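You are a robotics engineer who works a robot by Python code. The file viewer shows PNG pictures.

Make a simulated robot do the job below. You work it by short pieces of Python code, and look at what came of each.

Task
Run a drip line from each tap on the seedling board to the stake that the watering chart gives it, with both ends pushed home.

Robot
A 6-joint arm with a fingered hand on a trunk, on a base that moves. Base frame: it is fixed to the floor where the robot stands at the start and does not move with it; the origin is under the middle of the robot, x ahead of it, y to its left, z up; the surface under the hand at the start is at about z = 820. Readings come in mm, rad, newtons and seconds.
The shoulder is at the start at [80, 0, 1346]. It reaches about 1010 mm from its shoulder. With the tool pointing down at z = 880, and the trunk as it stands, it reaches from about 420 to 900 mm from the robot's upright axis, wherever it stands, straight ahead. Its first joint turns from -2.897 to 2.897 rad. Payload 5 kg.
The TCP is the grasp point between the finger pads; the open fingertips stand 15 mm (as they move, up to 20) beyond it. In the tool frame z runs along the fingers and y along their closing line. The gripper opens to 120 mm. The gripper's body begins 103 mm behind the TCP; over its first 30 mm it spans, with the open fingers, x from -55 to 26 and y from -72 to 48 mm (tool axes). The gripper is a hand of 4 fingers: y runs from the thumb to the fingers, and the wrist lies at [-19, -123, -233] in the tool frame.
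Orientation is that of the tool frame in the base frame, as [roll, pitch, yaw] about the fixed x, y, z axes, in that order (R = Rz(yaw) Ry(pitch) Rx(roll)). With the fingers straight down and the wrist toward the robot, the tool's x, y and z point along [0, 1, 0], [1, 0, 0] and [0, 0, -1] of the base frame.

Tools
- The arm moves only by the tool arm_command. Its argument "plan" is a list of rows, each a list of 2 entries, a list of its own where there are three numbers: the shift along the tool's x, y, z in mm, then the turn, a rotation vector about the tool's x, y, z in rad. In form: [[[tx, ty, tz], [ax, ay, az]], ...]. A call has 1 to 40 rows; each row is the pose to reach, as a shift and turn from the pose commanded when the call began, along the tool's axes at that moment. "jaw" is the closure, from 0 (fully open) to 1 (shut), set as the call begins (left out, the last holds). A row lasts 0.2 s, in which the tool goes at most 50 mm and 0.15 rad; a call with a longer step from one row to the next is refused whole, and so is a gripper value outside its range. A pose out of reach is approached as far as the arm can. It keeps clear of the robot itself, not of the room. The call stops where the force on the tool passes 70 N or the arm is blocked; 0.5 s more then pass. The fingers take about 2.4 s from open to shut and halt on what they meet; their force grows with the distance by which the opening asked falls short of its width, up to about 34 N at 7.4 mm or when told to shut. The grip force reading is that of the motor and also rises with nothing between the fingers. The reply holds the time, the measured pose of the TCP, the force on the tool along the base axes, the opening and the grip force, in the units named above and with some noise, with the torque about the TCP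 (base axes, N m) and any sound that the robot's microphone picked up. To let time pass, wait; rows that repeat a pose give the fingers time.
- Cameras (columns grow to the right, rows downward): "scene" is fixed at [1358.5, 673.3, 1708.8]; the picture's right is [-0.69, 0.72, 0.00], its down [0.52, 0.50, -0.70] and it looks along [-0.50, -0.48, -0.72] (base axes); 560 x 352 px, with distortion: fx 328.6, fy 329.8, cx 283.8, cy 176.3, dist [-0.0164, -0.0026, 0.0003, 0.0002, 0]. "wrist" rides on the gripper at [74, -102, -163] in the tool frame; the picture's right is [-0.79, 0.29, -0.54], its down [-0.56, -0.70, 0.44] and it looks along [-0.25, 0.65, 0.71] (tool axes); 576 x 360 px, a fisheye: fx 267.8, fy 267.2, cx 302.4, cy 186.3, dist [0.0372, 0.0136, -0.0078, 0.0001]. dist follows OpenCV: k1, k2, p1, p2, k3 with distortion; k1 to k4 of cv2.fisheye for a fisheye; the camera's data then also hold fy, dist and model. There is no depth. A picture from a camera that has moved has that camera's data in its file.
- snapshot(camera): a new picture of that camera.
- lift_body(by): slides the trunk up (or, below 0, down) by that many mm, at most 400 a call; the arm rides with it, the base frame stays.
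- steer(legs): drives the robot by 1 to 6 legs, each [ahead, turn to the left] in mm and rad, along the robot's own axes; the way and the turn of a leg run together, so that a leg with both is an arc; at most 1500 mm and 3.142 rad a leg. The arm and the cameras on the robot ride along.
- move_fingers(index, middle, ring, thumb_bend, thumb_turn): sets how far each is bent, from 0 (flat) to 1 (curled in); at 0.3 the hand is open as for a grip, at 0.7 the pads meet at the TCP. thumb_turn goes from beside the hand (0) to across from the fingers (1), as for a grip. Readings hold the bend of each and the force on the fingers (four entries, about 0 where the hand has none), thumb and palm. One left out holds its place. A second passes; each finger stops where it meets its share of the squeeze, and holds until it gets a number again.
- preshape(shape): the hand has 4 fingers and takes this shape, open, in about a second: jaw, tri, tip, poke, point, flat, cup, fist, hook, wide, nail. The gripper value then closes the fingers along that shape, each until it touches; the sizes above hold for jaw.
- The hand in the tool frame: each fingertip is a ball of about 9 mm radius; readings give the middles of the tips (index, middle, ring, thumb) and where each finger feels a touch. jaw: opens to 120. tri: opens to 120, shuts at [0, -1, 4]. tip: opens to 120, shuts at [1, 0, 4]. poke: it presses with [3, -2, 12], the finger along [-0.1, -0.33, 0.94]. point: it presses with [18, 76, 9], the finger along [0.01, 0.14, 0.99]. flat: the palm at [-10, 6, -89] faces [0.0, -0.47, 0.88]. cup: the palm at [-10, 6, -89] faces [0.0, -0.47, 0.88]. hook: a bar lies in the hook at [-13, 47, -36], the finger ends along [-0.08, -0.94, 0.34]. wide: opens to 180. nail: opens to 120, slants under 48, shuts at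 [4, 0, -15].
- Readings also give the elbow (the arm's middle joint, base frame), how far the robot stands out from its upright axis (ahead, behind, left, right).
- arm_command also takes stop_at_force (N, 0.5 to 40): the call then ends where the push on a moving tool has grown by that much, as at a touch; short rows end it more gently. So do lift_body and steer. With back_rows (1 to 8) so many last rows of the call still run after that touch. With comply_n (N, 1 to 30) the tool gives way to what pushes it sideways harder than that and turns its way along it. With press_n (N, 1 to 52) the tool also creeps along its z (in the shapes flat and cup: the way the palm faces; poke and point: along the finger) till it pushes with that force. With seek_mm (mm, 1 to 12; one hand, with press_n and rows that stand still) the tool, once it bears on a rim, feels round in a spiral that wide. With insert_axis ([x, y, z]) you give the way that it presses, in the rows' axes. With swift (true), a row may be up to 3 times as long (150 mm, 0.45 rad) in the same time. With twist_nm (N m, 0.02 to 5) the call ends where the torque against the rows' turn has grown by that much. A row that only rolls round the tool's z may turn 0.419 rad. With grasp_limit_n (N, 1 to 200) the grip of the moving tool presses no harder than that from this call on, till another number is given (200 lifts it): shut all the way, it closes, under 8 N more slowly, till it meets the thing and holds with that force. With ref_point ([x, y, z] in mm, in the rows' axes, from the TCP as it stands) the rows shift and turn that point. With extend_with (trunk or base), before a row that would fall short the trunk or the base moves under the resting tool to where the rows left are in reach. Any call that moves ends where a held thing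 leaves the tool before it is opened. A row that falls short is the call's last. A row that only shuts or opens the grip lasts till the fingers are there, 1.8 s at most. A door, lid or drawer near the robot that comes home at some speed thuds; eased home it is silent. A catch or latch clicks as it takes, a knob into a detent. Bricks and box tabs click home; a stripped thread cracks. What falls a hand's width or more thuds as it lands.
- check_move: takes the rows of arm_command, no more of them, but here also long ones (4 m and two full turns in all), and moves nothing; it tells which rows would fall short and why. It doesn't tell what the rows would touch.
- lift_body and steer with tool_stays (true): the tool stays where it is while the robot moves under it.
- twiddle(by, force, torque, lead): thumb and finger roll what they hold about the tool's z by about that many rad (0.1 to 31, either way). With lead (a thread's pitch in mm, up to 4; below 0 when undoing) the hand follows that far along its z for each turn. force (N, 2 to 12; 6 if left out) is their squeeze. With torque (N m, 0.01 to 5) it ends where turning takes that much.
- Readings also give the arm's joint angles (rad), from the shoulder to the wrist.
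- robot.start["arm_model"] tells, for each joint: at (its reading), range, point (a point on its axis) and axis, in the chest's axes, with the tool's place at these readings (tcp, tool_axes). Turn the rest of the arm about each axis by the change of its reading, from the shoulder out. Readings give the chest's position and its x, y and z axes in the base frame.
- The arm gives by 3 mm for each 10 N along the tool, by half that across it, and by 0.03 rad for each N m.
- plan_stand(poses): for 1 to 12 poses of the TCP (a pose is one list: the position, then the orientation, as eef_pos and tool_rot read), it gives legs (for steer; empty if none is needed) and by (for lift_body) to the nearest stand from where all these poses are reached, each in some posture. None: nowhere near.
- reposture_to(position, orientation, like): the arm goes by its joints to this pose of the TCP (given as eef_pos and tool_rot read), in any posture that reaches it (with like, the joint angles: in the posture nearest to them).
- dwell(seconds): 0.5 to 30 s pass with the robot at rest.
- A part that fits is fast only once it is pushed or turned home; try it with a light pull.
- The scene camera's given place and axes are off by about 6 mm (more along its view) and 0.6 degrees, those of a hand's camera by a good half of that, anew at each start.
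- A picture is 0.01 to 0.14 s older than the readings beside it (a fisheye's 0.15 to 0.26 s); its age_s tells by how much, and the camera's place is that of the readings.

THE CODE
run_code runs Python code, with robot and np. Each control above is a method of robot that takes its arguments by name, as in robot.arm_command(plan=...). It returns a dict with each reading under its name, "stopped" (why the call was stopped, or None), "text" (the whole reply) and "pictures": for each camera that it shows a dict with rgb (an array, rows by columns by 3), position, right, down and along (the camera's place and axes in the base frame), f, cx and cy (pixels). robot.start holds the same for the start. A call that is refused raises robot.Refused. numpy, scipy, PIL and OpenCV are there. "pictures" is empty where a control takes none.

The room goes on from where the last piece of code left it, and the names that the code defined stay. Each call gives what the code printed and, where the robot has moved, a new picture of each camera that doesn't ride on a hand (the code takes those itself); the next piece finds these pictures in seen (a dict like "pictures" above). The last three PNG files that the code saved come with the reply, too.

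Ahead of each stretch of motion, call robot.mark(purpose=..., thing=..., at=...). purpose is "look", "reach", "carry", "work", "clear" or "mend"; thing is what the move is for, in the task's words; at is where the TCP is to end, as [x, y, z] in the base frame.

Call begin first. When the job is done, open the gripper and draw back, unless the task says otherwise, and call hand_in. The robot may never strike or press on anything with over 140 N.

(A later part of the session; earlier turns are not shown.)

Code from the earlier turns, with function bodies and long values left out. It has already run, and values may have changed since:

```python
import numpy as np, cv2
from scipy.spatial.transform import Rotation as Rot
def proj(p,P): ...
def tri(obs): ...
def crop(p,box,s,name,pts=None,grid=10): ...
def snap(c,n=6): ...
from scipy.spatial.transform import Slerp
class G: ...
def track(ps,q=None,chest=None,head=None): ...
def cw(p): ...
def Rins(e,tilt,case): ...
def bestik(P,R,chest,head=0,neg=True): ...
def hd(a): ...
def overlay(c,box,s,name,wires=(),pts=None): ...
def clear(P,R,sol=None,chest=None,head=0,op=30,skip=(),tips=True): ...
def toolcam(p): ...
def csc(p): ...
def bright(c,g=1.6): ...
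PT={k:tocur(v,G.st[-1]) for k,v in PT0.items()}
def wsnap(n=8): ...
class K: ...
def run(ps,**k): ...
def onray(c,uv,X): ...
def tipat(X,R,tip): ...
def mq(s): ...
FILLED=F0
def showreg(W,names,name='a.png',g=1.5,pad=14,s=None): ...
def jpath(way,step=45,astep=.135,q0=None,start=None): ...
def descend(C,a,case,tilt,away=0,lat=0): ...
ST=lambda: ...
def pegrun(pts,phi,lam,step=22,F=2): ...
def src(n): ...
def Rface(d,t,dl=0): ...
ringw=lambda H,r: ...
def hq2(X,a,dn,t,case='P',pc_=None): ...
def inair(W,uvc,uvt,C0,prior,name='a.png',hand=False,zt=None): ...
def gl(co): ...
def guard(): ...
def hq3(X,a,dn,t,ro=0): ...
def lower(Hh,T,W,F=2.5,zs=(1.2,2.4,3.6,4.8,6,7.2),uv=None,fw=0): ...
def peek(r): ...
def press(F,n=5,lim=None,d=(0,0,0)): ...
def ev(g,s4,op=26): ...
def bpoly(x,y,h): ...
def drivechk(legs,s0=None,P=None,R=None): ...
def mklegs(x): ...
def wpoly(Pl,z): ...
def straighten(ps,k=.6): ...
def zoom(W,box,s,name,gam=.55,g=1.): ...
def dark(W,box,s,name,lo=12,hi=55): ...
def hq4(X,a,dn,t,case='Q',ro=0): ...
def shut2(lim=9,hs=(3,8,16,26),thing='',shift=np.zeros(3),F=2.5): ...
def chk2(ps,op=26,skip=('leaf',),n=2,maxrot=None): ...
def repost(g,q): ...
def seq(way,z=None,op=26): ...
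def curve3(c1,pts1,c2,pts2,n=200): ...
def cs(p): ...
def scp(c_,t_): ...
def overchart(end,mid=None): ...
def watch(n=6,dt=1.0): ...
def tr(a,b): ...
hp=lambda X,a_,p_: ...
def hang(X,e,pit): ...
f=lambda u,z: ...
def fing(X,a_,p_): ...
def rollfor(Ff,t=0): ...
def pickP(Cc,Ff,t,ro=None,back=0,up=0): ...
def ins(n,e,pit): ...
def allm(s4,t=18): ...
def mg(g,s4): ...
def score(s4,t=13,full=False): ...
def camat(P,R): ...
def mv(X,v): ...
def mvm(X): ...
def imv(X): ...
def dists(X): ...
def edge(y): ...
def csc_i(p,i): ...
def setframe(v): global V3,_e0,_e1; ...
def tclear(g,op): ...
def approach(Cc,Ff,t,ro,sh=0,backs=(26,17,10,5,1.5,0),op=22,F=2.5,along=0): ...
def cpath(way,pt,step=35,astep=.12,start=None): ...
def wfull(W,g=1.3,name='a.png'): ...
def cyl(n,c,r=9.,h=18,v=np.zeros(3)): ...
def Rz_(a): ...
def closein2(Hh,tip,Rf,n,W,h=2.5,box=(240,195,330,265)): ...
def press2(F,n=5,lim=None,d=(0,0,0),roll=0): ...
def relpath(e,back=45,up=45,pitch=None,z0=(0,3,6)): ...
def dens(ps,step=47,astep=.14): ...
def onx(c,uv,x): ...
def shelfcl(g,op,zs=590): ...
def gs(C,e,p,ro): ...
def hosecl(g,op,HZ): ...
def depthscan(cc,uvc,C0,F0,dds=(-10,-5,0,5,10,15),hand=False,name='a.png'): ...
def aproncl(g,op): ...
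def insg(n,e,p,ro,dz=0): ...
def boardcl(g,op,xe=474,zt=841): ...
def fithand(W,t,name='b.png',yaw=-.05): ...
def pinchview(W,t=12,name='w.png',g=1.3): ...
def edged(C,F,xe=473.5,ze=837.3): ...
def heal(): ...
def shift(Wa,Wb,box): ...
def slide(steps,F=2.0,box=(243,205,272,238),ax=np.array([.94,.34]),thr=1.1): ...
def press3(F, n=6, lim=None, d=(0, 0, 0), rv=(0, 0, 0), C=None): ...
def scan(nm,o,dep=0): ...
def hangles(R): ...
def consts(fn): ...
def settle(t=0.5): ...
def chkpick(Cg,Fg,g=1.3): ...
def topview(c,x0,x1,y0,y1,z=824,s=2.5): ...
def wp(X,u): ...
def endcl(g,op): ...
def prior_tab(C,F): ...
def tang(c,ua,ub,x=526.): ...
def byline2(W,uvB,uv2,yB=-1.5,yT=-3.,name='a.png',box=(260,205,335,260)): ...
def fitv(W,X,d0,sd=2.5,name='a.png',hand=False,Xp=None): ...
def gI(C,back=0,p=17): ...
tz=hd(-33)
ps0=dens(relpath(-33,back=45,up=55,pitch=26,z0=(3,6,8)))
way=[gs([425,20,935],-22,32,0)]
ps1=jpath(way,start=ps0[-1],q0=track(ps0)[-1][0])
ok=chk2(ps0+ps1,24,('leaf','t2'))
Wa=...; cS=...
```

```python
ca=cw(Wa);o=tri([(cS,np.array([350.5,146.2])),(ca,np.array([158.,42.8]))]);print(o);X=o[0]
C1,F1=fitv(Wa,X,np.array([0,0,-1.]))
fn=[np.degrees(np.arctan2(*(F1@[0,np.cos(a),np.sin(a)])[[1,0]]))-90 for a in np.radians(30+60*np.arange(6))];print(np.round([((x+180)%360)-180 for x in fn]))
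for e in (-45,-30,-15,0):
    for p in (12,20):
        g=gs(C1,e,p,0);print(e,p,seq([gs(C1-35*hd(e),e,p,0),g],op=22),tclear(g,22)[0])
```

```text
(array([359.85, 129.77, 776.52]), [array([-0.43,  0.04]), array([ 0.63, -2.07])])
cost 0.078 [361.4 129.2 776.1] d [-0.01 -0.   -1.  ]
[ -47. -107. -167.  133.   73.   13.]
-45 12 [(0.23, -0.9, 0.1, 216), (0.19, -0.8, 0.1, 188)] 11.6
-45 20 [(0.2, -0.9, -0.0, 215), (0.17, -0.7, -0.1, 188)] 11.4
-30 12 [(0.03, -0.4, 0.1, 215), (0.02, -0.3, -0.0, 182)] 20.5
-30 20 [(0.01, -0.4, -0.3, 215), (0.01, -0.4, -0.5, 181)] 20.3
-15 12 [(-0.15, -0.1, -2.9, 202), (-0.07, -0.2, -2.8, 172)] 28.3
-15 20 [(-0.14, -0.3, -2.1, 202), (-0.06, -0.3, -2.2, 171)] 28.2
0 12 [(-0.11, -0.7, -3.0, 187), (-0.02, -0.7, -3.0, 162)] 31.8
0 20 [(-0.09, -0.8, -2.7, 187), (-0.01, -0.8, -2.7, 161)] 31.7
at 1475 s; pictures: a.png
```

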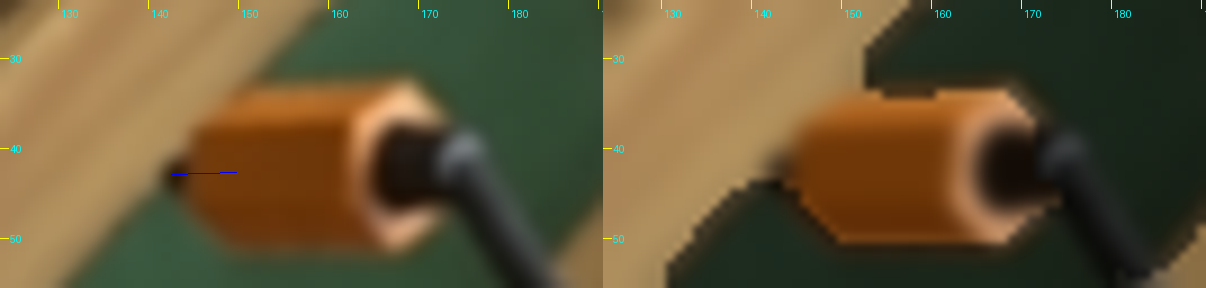

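```python
eI=-47.;Cg=np.array([361.,129.4,776.2])
way=[gs([385,150,900],-38,26,0),gI(Cg+[0,0,50],48,21),gI(Cg+[0,0,6],38,18)]
print(seq(way,op=22))
HI=np.array([[361,129,776],[361,129,797],[383,107,813],[405,85,823],[450,70,824]],float)
ps=jpath(way,step=40);ok=chk2(ps,22);print([hosecl(g,22,HI) for g in ps])
if ok:
    robot.mark(purpose='reach',thing="tap 2 line's other end",at=gI(Cg)[0].round().tolist())
    r=run(ps+[ps[-1]]*2,jaw=1-22/120);Wb=wsnap(12);cb=cw(Wb);u=proj(cb,Cg);print(u,Wb['P'],G.cP)
    crop(bright(Wb,1.5),(245,210,335,285),11,'w.png');S=snap('scene',20);cS=csc(S);crop(S,(325,120,385,170),16,'s1.png')
```

```text
[(0.2, -0.9, -0.7, 188), (0.24, -1.0, -0.2, 219), (0.23, -0.9, 0.0, 214)]
turn 0.58 net 0.50 way 281 q7 -1.57..0.01
rows 10 marg 0.16 maxdq 0.27 [(42.1, 'table', 'hand', 9), (109.3, 'board', 'hand', 0)] ok
[94.5, 83.8, 76.6, 78.8, 80.1, 70.4, 55.9, 37.7, 30.4, 29.3]
t 1477.6 P [345.3, 145.8, 780.4] F [-0.5, 0.6, -0.7] w 21.6 ff 0.0 0.0 ['mean force: [0.21, -0.3, 0.0]'] 
[284.32 250.73] [345.77 144.77 781.07] [347.46 145.68 782.3 ]
at 1478 s; pictures: scene, w.png, s1.png
```

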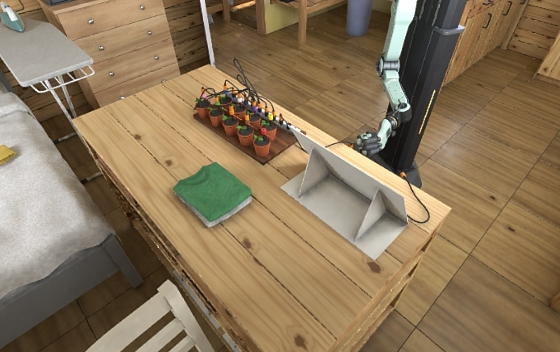

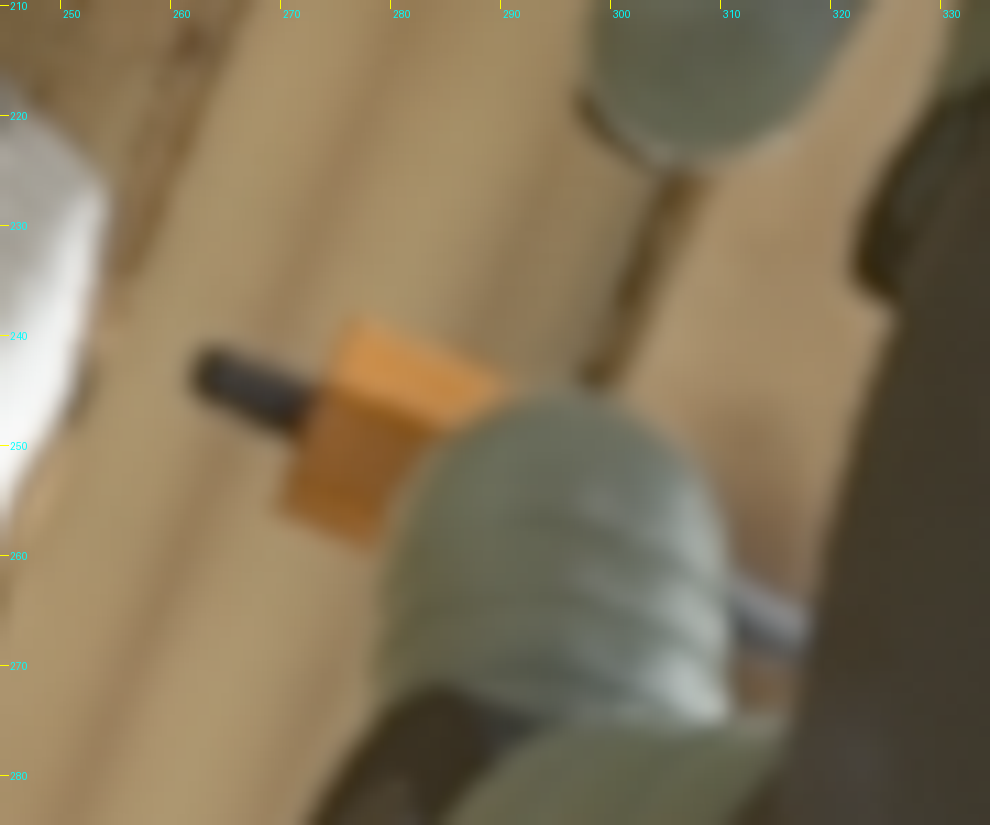

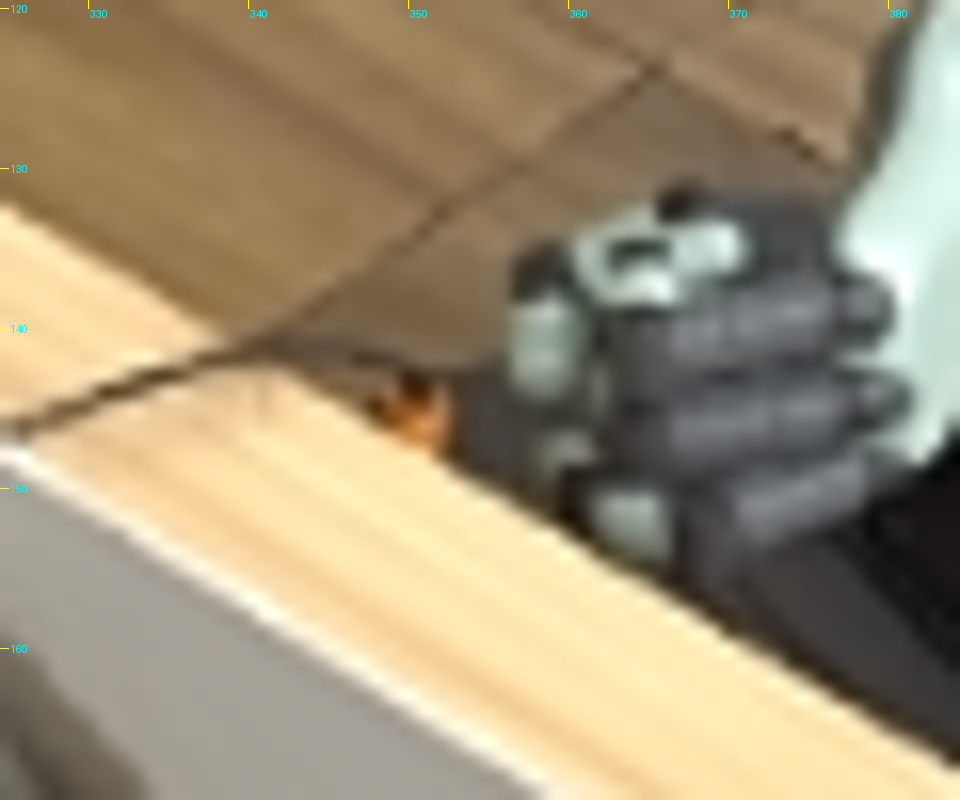

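```python
uc=np.array([262.1,243.3])+(np.array([273.2,247.6])-[262.1,243.3])*(20.6/9.6);print(uc)
o=tri([(ca,proj(ca,C1)),(cb,uc)]);print(o);o2=tri([(cS,np.array([350.3,146.4])),(cb,uc)]);print(o2)
Cg=onray(cb,uc,o[0]*.6+o2[0]*.4);print(Cg)
PG2=np.array([5.6,-1.5,-15.4])
off=(G.cP-Wb['P'])*.7
ps=[(gI(Cg,b,18)[0]+off,gI(Cg,b,18)[1]) for b in (27,18,10,4,0.5,0.5,0.5)]
r=run(ps,jaw=1-21/120,stop_at_force=2.5);W=chkpick(Cg,F1,1.5)
```

```text
[285.92 252.53]
(array([360.51, 128.37, 777.7 ]), [array([ 0.4 , -0.13]), array([-0.41,  0.18])])
(array([359.25, 130.08, 776.99]), [array([-0.08, -0.27]), array([-0.57, -1.43])])
[359.91 128.87 777.91]
t 1479.7 P [372.3, 119.6, 776.6] F [0.5, -0.4, 0.1] w 21.6 ff 0.0 0.0 ['mean force: [0.33, -0.5, 0.15]'] 
P [371.8 118.  778. ] cP [373.  118.9 779.3] pred C tool [  5.   -1.3 -15.2] [301.2 234. ]
at 1480 s; pictures: scene, w.png
```

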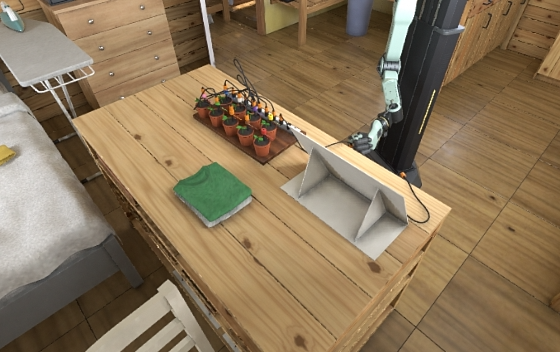

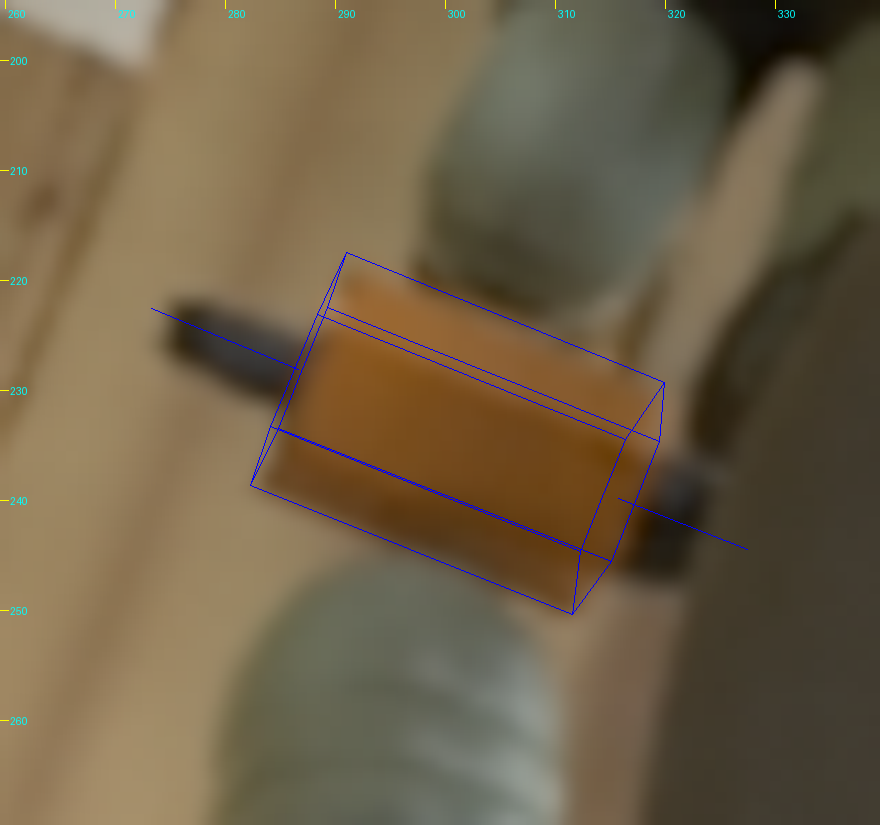

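```python
P=G.cP.copy();R=G.cR.copy()
r=run([(P+[0,0,1.3],R)]*4,jaw=1.0,grasp_limit_n=14)
W=wsnap(12);K.W=W;pinchview(W,18,g=1.5);print(G.r['fingertips'])
```

```text
t 1481.0 P [372.7, 119.1, 777.0] F [0.0, 0.4, 0.1] w 11.6 ff 8.7 8.7 ['mean force: [0.07, -0.08, -0.26]', 'touch: [[4.7, 5.2, -17.6], -, -, [4.2, -9.5, -17.4]]'] 
[[6.0, 11.8, -16.4], [-11.6, -4.4, -61.0], [-32.7, -8.2, -70.3], [3.0, -15.8, -18.1]]
at 1481 s; pictures: scene, w.png
```

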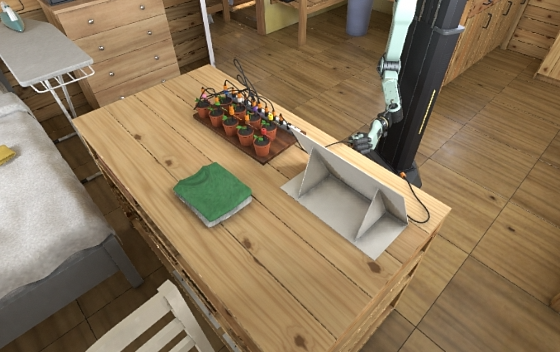

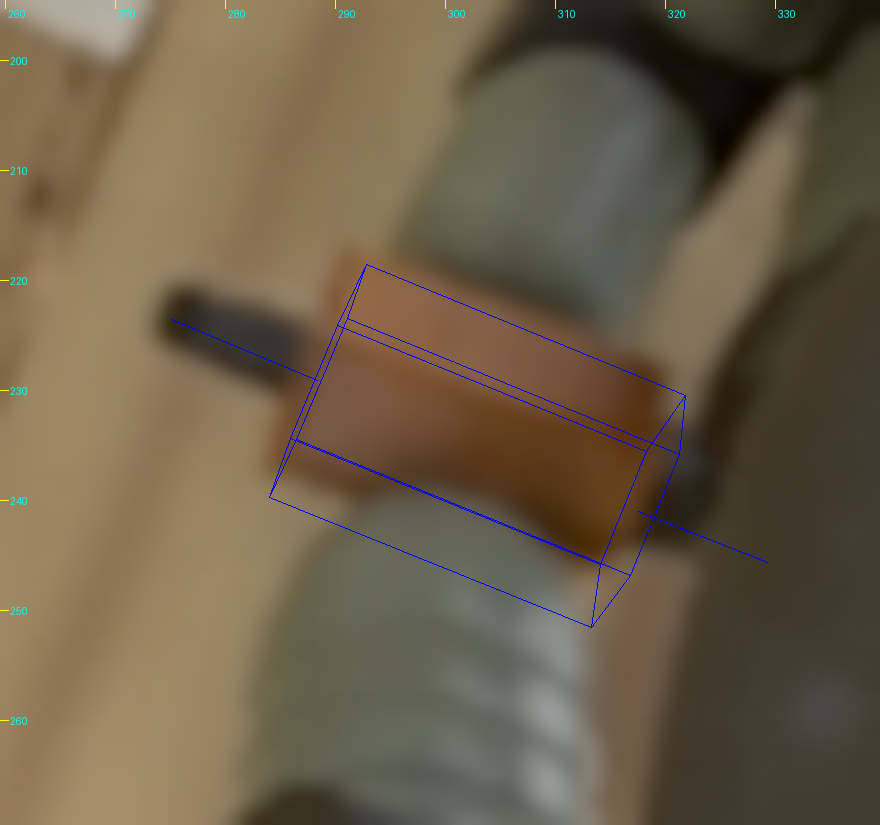

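```python
byline2(W,(317,238.3),(273.8,222.2),-1.5,-2.2,None)
Rt=Rins(-45,19,'P')@Rz_(3);print((Rt@K.d).round(2))
g=insg('red',-45,19,3);s=bestik(*g,G.chest,G.head);print(round(float(mq(s)),2),clear(*g,s,G.chest,G.head,10,('red','leaf'))[:4])
gpre=tipat(PT['red']+[-3,2,25],Rt,K.tip)
way=[gs([360,132,850],-47,19,0),gs([420,105,970],-46,22,0),gs([560,15,1020],-45,22,2),gs([660,-60,1003],-45,20,3),gpre]
print(seq(way,op=10))
ps=jpath(way,step=36);ok=chk2(ps,10,('leaf','table'));print([tclear(g,10)[0] for g in ps[:5]])
if ok:
    robot.mark(purpose='carry',thing='tap 2 line to the red stake',at=g[0].round().tolist())
    r=run(ps+[ps[-1]]*2,jaw=1.0,grasp_limit_n=17)
    W=wsnap(12);K.W=W;S=snap('scene',14);cS=csc(S);crop(S,(220,70,350,180),8,'s1.png');wfull(W)
    c=cw(W);v=np.array([1.1,-1.1,.8])
    overlay(cw(bright(W,1.4)),(205,180,335,350),7,'w.png',[cyl(n,c,9,18,v) for n in('red','yellow','brown','orange','purple')])
```

```text
C [  5.8  -1.7 -17.7] tilt 19.7 yaw -1.3 tip [ 25.1  -2.2 -10.8] len 31.8
[ 0.03  0.01 -1.  ]
0.75 [(28.3, 'yellow', 'hand'), (39.1, 'labels', 'hand'), (51.1, 'board', 'cam'), (55.0, 'pots', 'hand')]
[(0.19, -0.9, -0.3, 188), (0.3, -1.0, -0.8, 185), (0.54, -1.0, -1.1, 100), (0.73, -0.7, -1.2, 53), (0.76, -0.6, -1.3, 37)]
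turn 0.22 net 0.06 way 540 q7 -1.27..-0.08
rows 18 marg 0.19 maxdq 0.17 [(37.4, 'red', 'hand', 17), (54.5, 'yellow', 'hand', 17)] ok
[np.float64(13.3), np.float64(16.4), np.float64(41.1), np.float64(66.3), np.float64(93.9)]
t 1485.1 P [692.0, -85.1, 986.1] F [-1.6, 1.2, -0.8] w 8.1 ff 14.9 15.2 ['mean force: [0.09, -0.14, -0.34]', 'touch: [[5.0, 4.5, -17.2], -, -, [3.0, -9.4, -17.3]]']
at 1485 s; pictures: scene, s1.png, a.png, w.png
```

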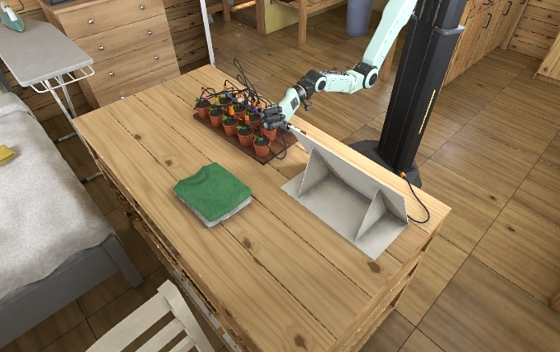

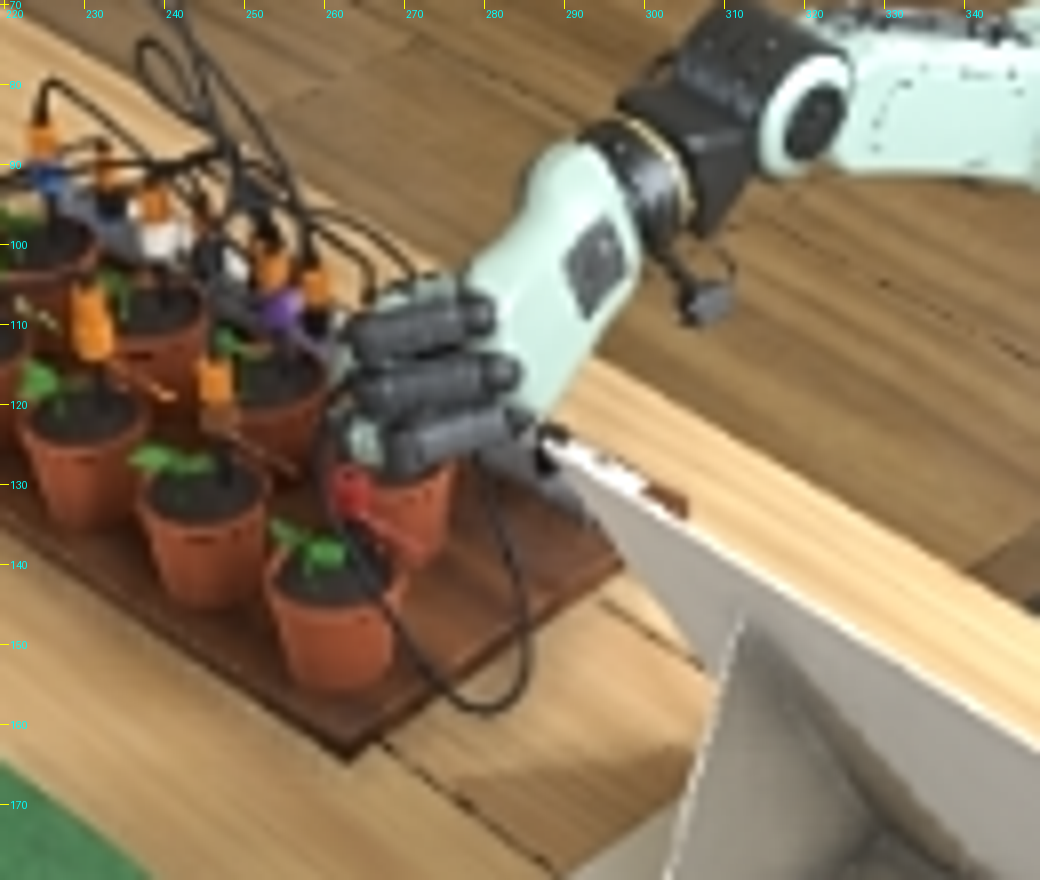

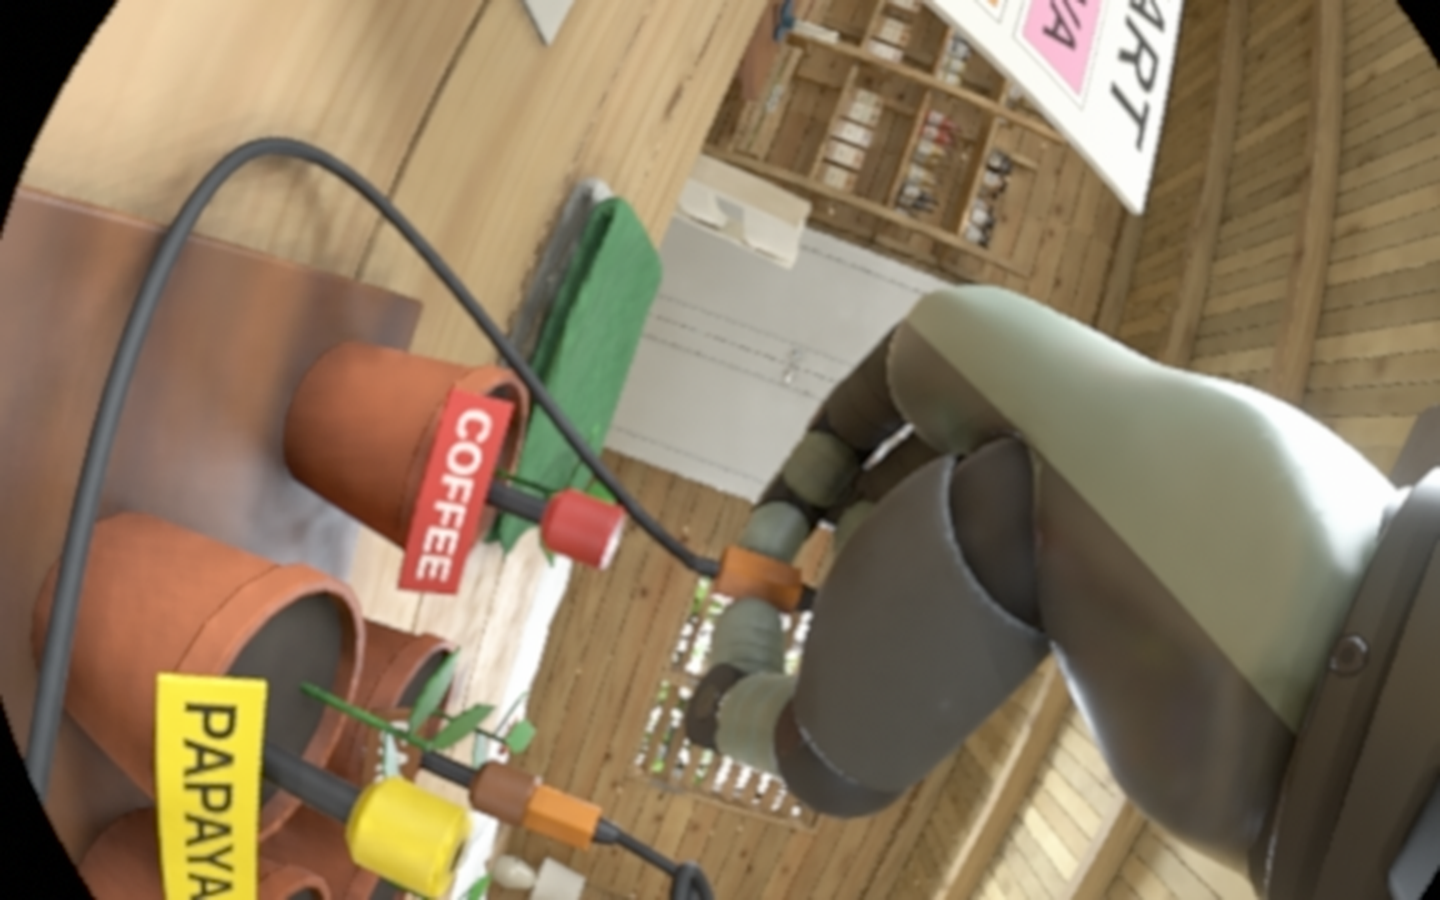

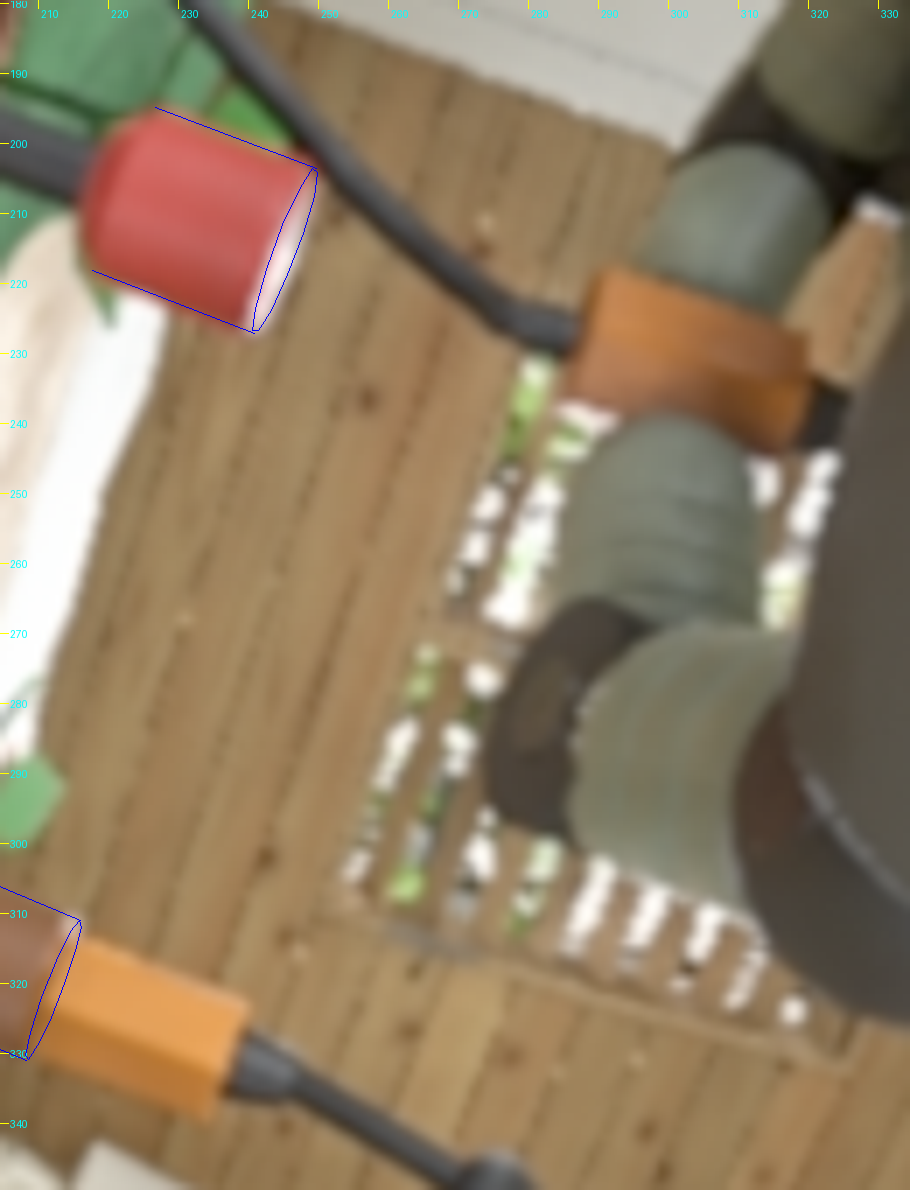

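```python
print(G.r['fingertips'])
byline2(W,(317.3,237.6),(274.3,223),-1.6,-2.6,'a.png')
Hh=PT['red']+v+[0,-0.3,0];Rf=Rins(-45,20,'P')@Rz_(3.5);print((Rf@K.d).round(2))
vv=Hh-np.array(c['position']);vv[2]=0;vv/=np.linalg.norm(vv)
off=G.cP-W['P'];X0=G.cP+G.cR@K.tip;X1=Hh+[0,0,2.5]+off*.6+vv*1.0;sl=Slerp([0,1],Rot.from_matrix([G.cR,Rf]))
ps=[tipat(X0+(X1-X0)*[min(1,1.5*u),min(1,1.5*u),u],sl(u).as_matrix(),K.tip) for u in (.4,.8,1,1,1)]
robot.mark(purpose='work',thing='plug into the red stake',at=(ps[-1][0]-[0,0,12]).round().tolist())
r=run(ps,jaw=1.0,grasp_limit_n=14);W=wsnap(12);K.W=W;crop(bright(W,1.5),(240,195,330,265),11,'w.png');print(proj(cw(W),Hh),proj(toolcam(W),K.tip))
```

```text
[[5.0, 10.2, -15.0], [-11.8, -2.9, -69.2], [-32.9, -5.1, -77.4], [2.1, -15.3, -16.9]]
C [  6.1  -2.  -18.4] tilt 22.0 yaw -1.8 tip [ 25.1  -2.6 -10.7] len 31.2
[ 0.04 -0.01 -1.  ]
t 1486.2 P [697.9, -91.4, 966.3] F [0.3, -1.1, 0.0] w 8.0 ff 13.5 13.7 ['mean force: [-0.09, -0.1, 0.22]', 'touch: [[5.4, 4.6, -16.8], -, -, [3.3, -8.3, -17.1]]'] 
[271.14 224.58] [273.86 222.85]
at 1486 s; pictures: scene, a.png, w.png
```

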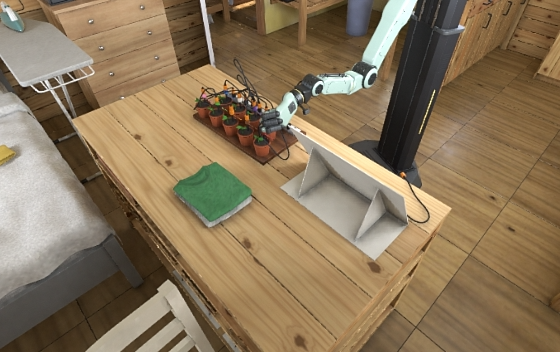

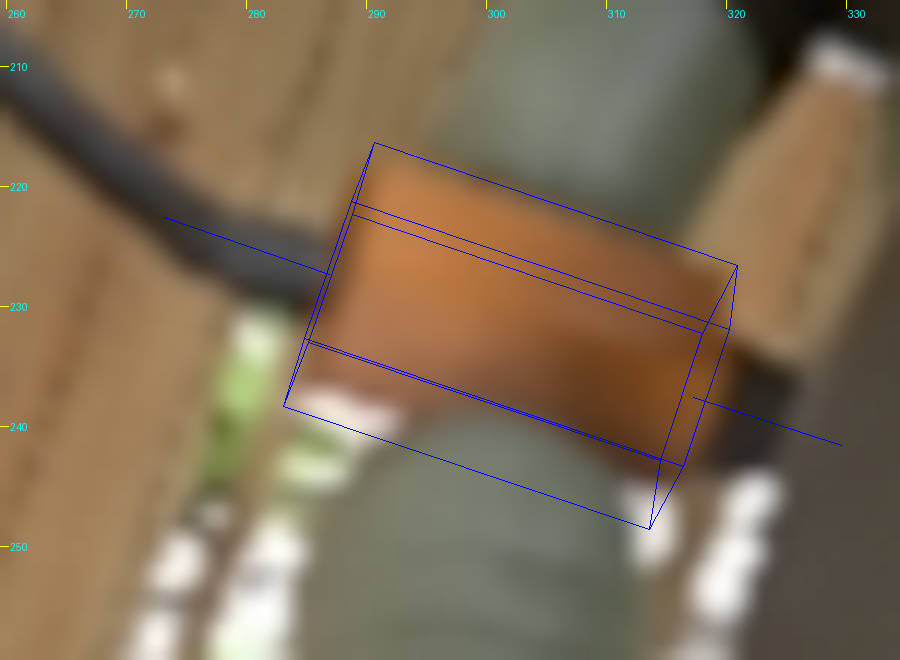

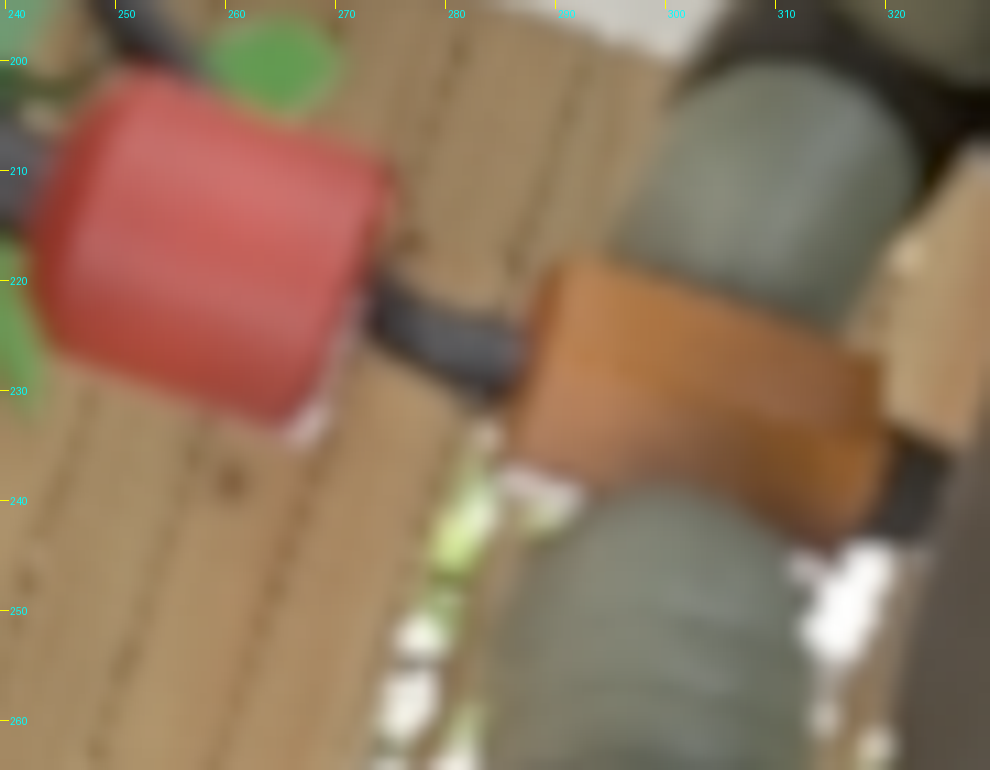

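```python
c=cw(W);H1=onray(c,(271.2,222.7),Hh);T=onray(c,(274.5,223.3),W['P']+W['R']@K.tip);print(H1,T)
W=lower(H1,T,W,F=2.2,zs=(0,1.0,2.2,3.4,4.6,5.8,7.0),fw=float((H1-T)@vv)+1.5)
```

```text
[682.44 -77.19 944.1 ] [685.04 -77.5  946.28]
lat -0.3 fwd -2.6
t 1487.8 P [696.5, -91.1, 963.4] F [0.1, -0.7, 0.2] w 7.7 ff 13.4 13.0 ['touch: [[5.5, 5.4, -15.5], -, -, [3.3, -9.2, -17.2]]'] stopped in row 5: the force on the tool changed by as much as was aske
depth 0.2 [[5.5, 5.4, -15.5], None, None, [3.3, -9.2, -17.2]]
at 1488 s; pictures: scene, w.png
```

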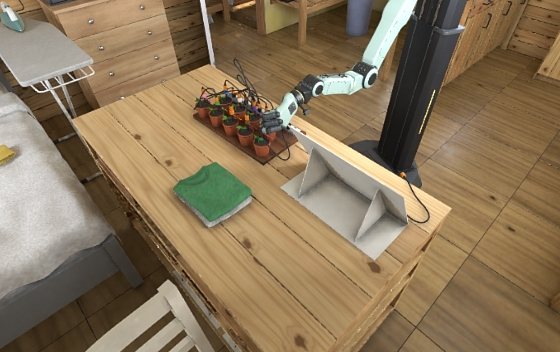

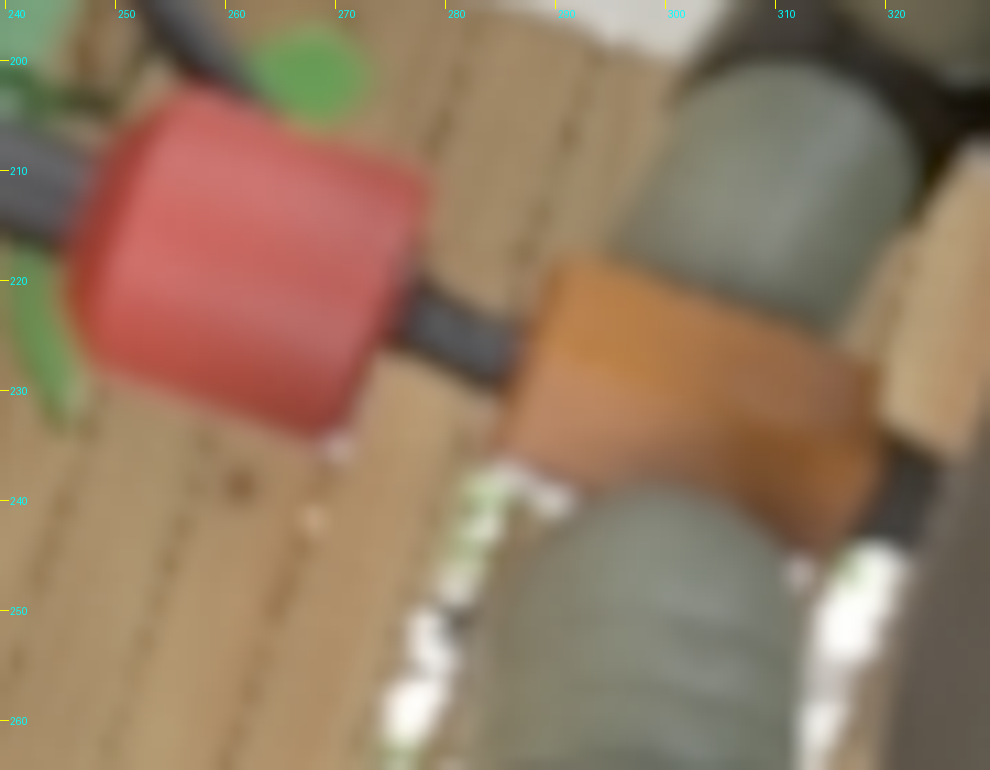

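```python
W=press2(3,7,None)
```

```text
t 1489.3 P [696.7, -91.0, 962.9] F [1.2, -1.4, 3.0] w 7.7 ff 13.3 13.1 ['mean force: [0.61, -0.23, 2.19]', 'touch: [[5.3, 4.9, -16.0], -, -, [3.2, -8.9, -16.6]]'] 
depth 0.7 [[5.3, 4.9, -16.0], None, None, [3.2, -8.9, -16.6]]
at 1489 s; pictures: scene, w.png
```

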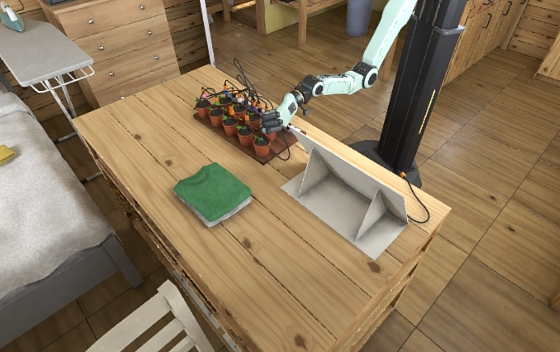

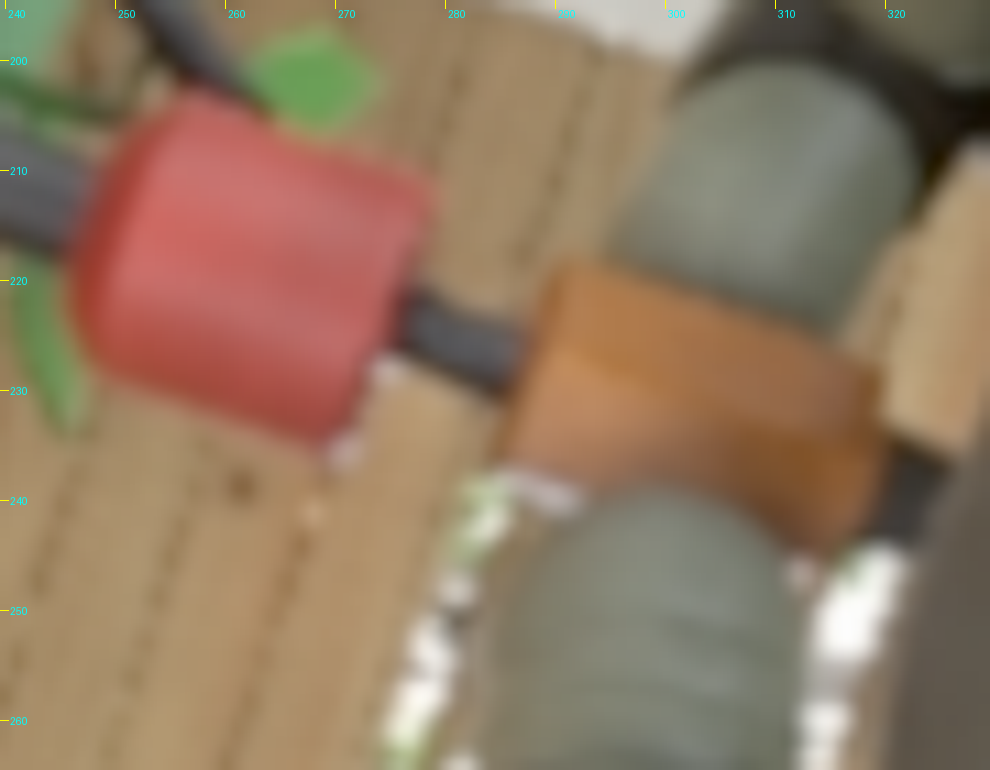

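```python
W=press2(3,8,None,d=K.v*1.8-K.lat*.3)
```

```text
t 1491.2 P [697.0, -90.2, 961.2] F [0.7, 0.1, 3.8] w 7.7 ff 13.2 13.3 ['mean force: [0.63, 0.22, 3.32]', 'touch: [[4.8, 5.2, -16.5], -, -, [3.2, -8.7, -16.8]]'] 
depth 1.5 [[4.8, 5.2, -16.5], None, None, [3.2, -8.7, -16.8]]
at 1491 s; pictures: scene, w.png
```

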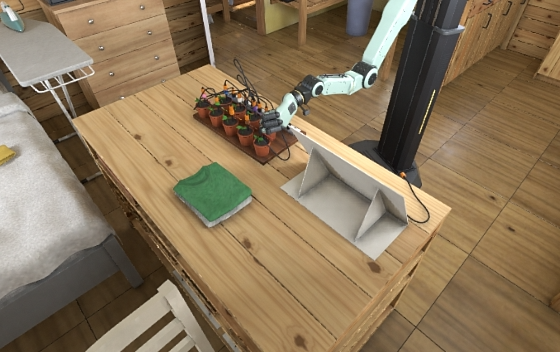

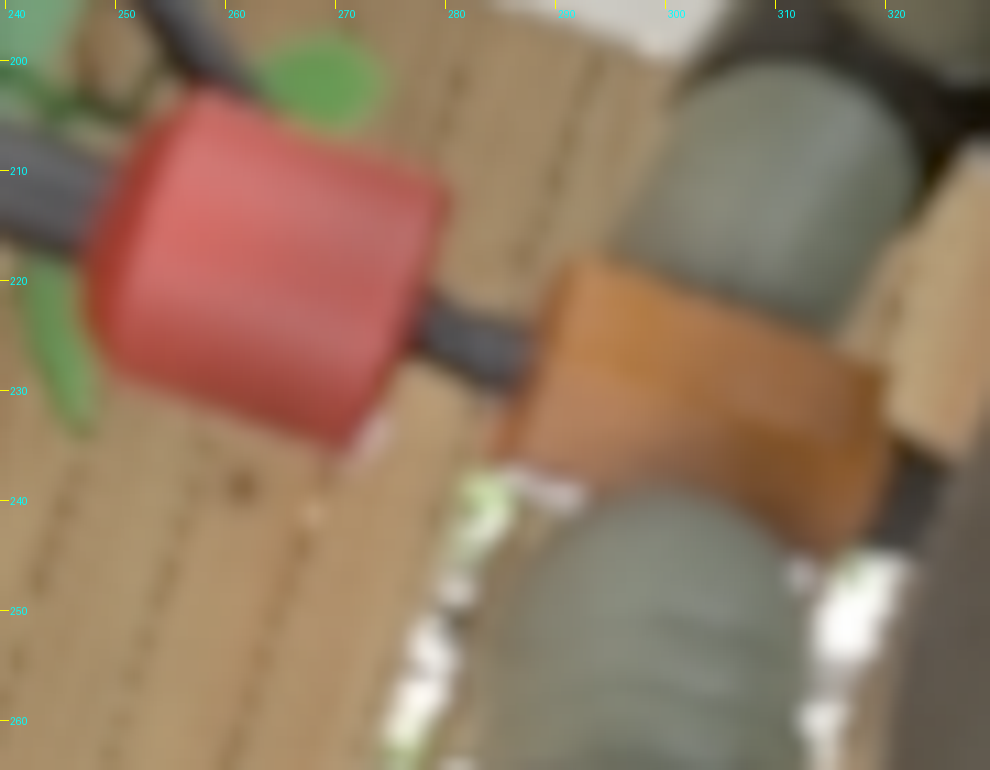

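```python
tz=hd(-45);ty=hd(45);av=np.cross([0,0,1.],K.v)
W=press3(9,8,18,d=K.v*.5,rv=-av*2+K.v*2.5)
```

```text
t 1493.0 P [698.3, -90.7, 959.1] F [-0.1, 0.1, 8.5] w 7.6 ff 14.9 16.1 ['mean force: [-0.05, -0.34, 8.23]', 'touch: [[4.3, 4.4, -16.3], -, -, [2.7, -9.4, -17.5]]'] 
depth 4.3 [[4.3, 4.4, -16.3], None, None, [2.7, -9.4, -17.5]]
at 1493 s; pictures: scene, w.png
```

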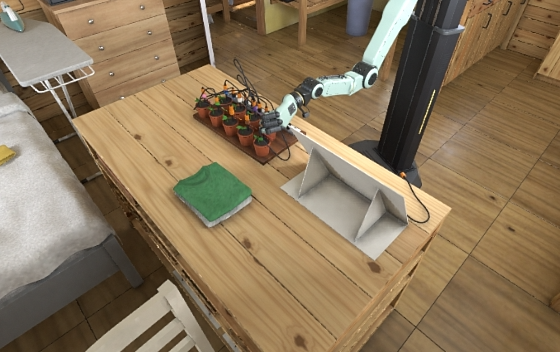

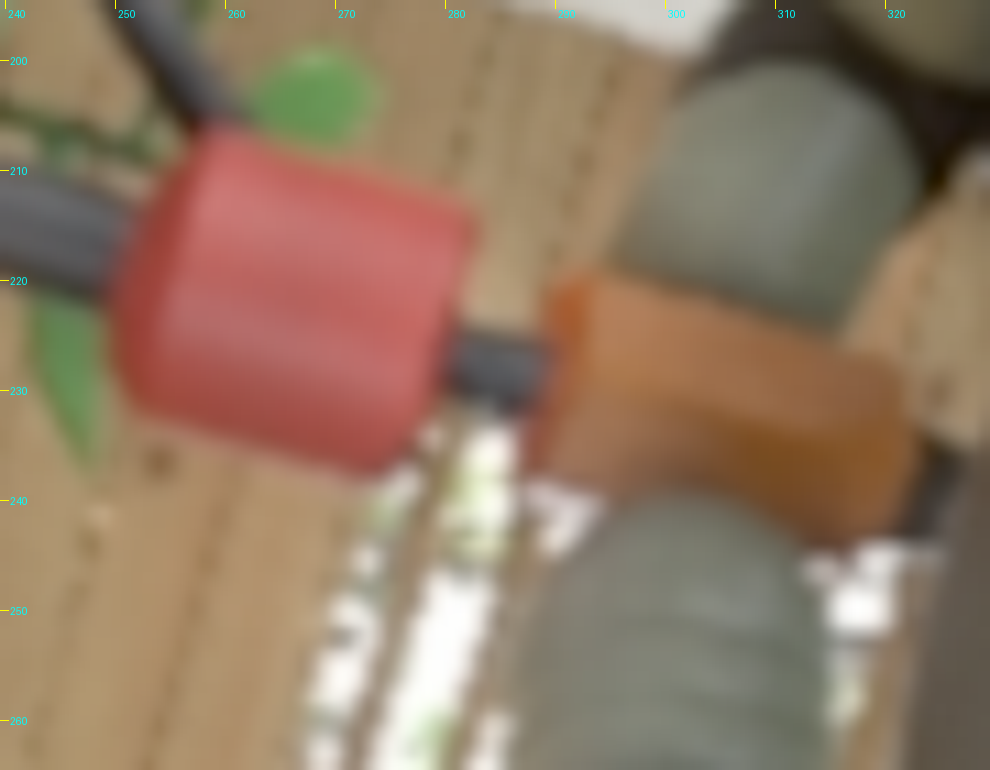

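```python
W=press3(18,10,19,d=-K.v*1.2,rv=-av*3.5+K.v*2)
```

```text
t 1495.3 P [698.6, -91.9, 955.5] F [2.8, -1.7, 16.7] w 6.4 ff 15.2 17.5 ['mean force: [2.77, -1.25, 16.44]', 'touch: [[7.8, 5.1, -16.1], -, -, [-0.3, -6.5, -18.5]]'] 
depth 8.5 [[7.8, 5.1, -16.1], None, None, [-0.3, -6.5, -18.5]]
at 1495 s; pictures: scene, w.png
```

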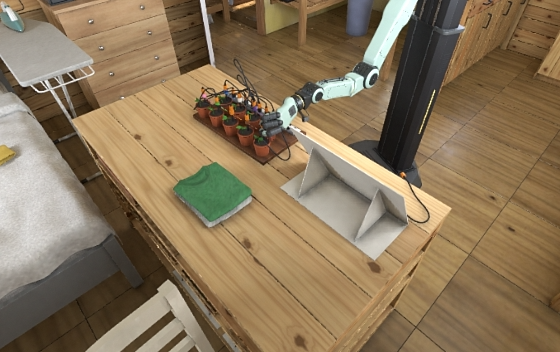

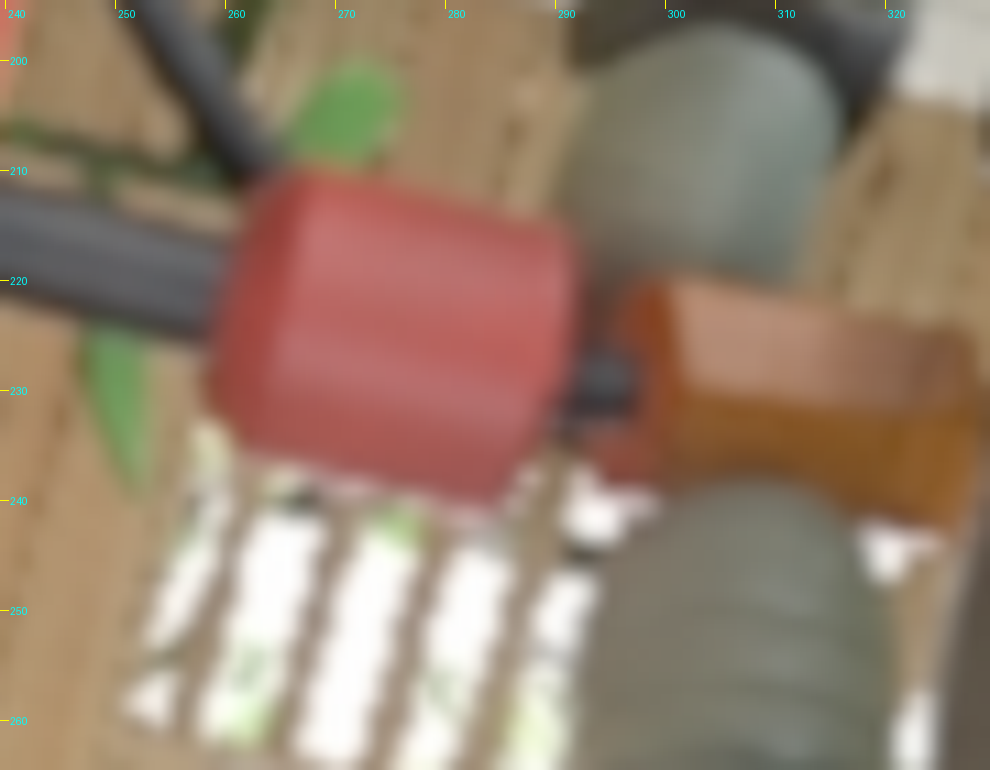

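```python
robot.mark(purpose='mend',thing='plug into the red stake',at=[696,-91,955])
W=press3(6,8,12,d=-K.v*1.0,rv=tz*3);print(G.r['fingertips'],hangles(G.R),[ (W['P']+W['R']@np.array(G.r['fingertips'][i])).round(1) for i in (0,3)])
```

```text
t 1497.2 P [696.9, -90.7, 953.0] F [-1.4, -0.9, 6.7] w 5.4 ff 12.9 15.2 ['mean force: [-1.25, -1.0, 5.93]', 'touch: [[4.7, 4.9, -14.6], -, -, [-0.2, -7.7, -15.7]]'] 
depth 9.5 [[4.7, 4.9, -14.6], None, None, [-0.2, -7.7, -15.7]]
[[5.5, 11.2, -13.5], [-11.8, -2.9, -69.2], [-32.9, -5.1, -77.4], [-1.7, -14.5, -16.2]] (np.float64(-41.6), np.float64(17.3), np.float64(13.8)) [array([694.6, -73.5, 956.7]), array([675.2, -91.9, 958.4])]
at 1497 s; pictures: scene, w.png
```

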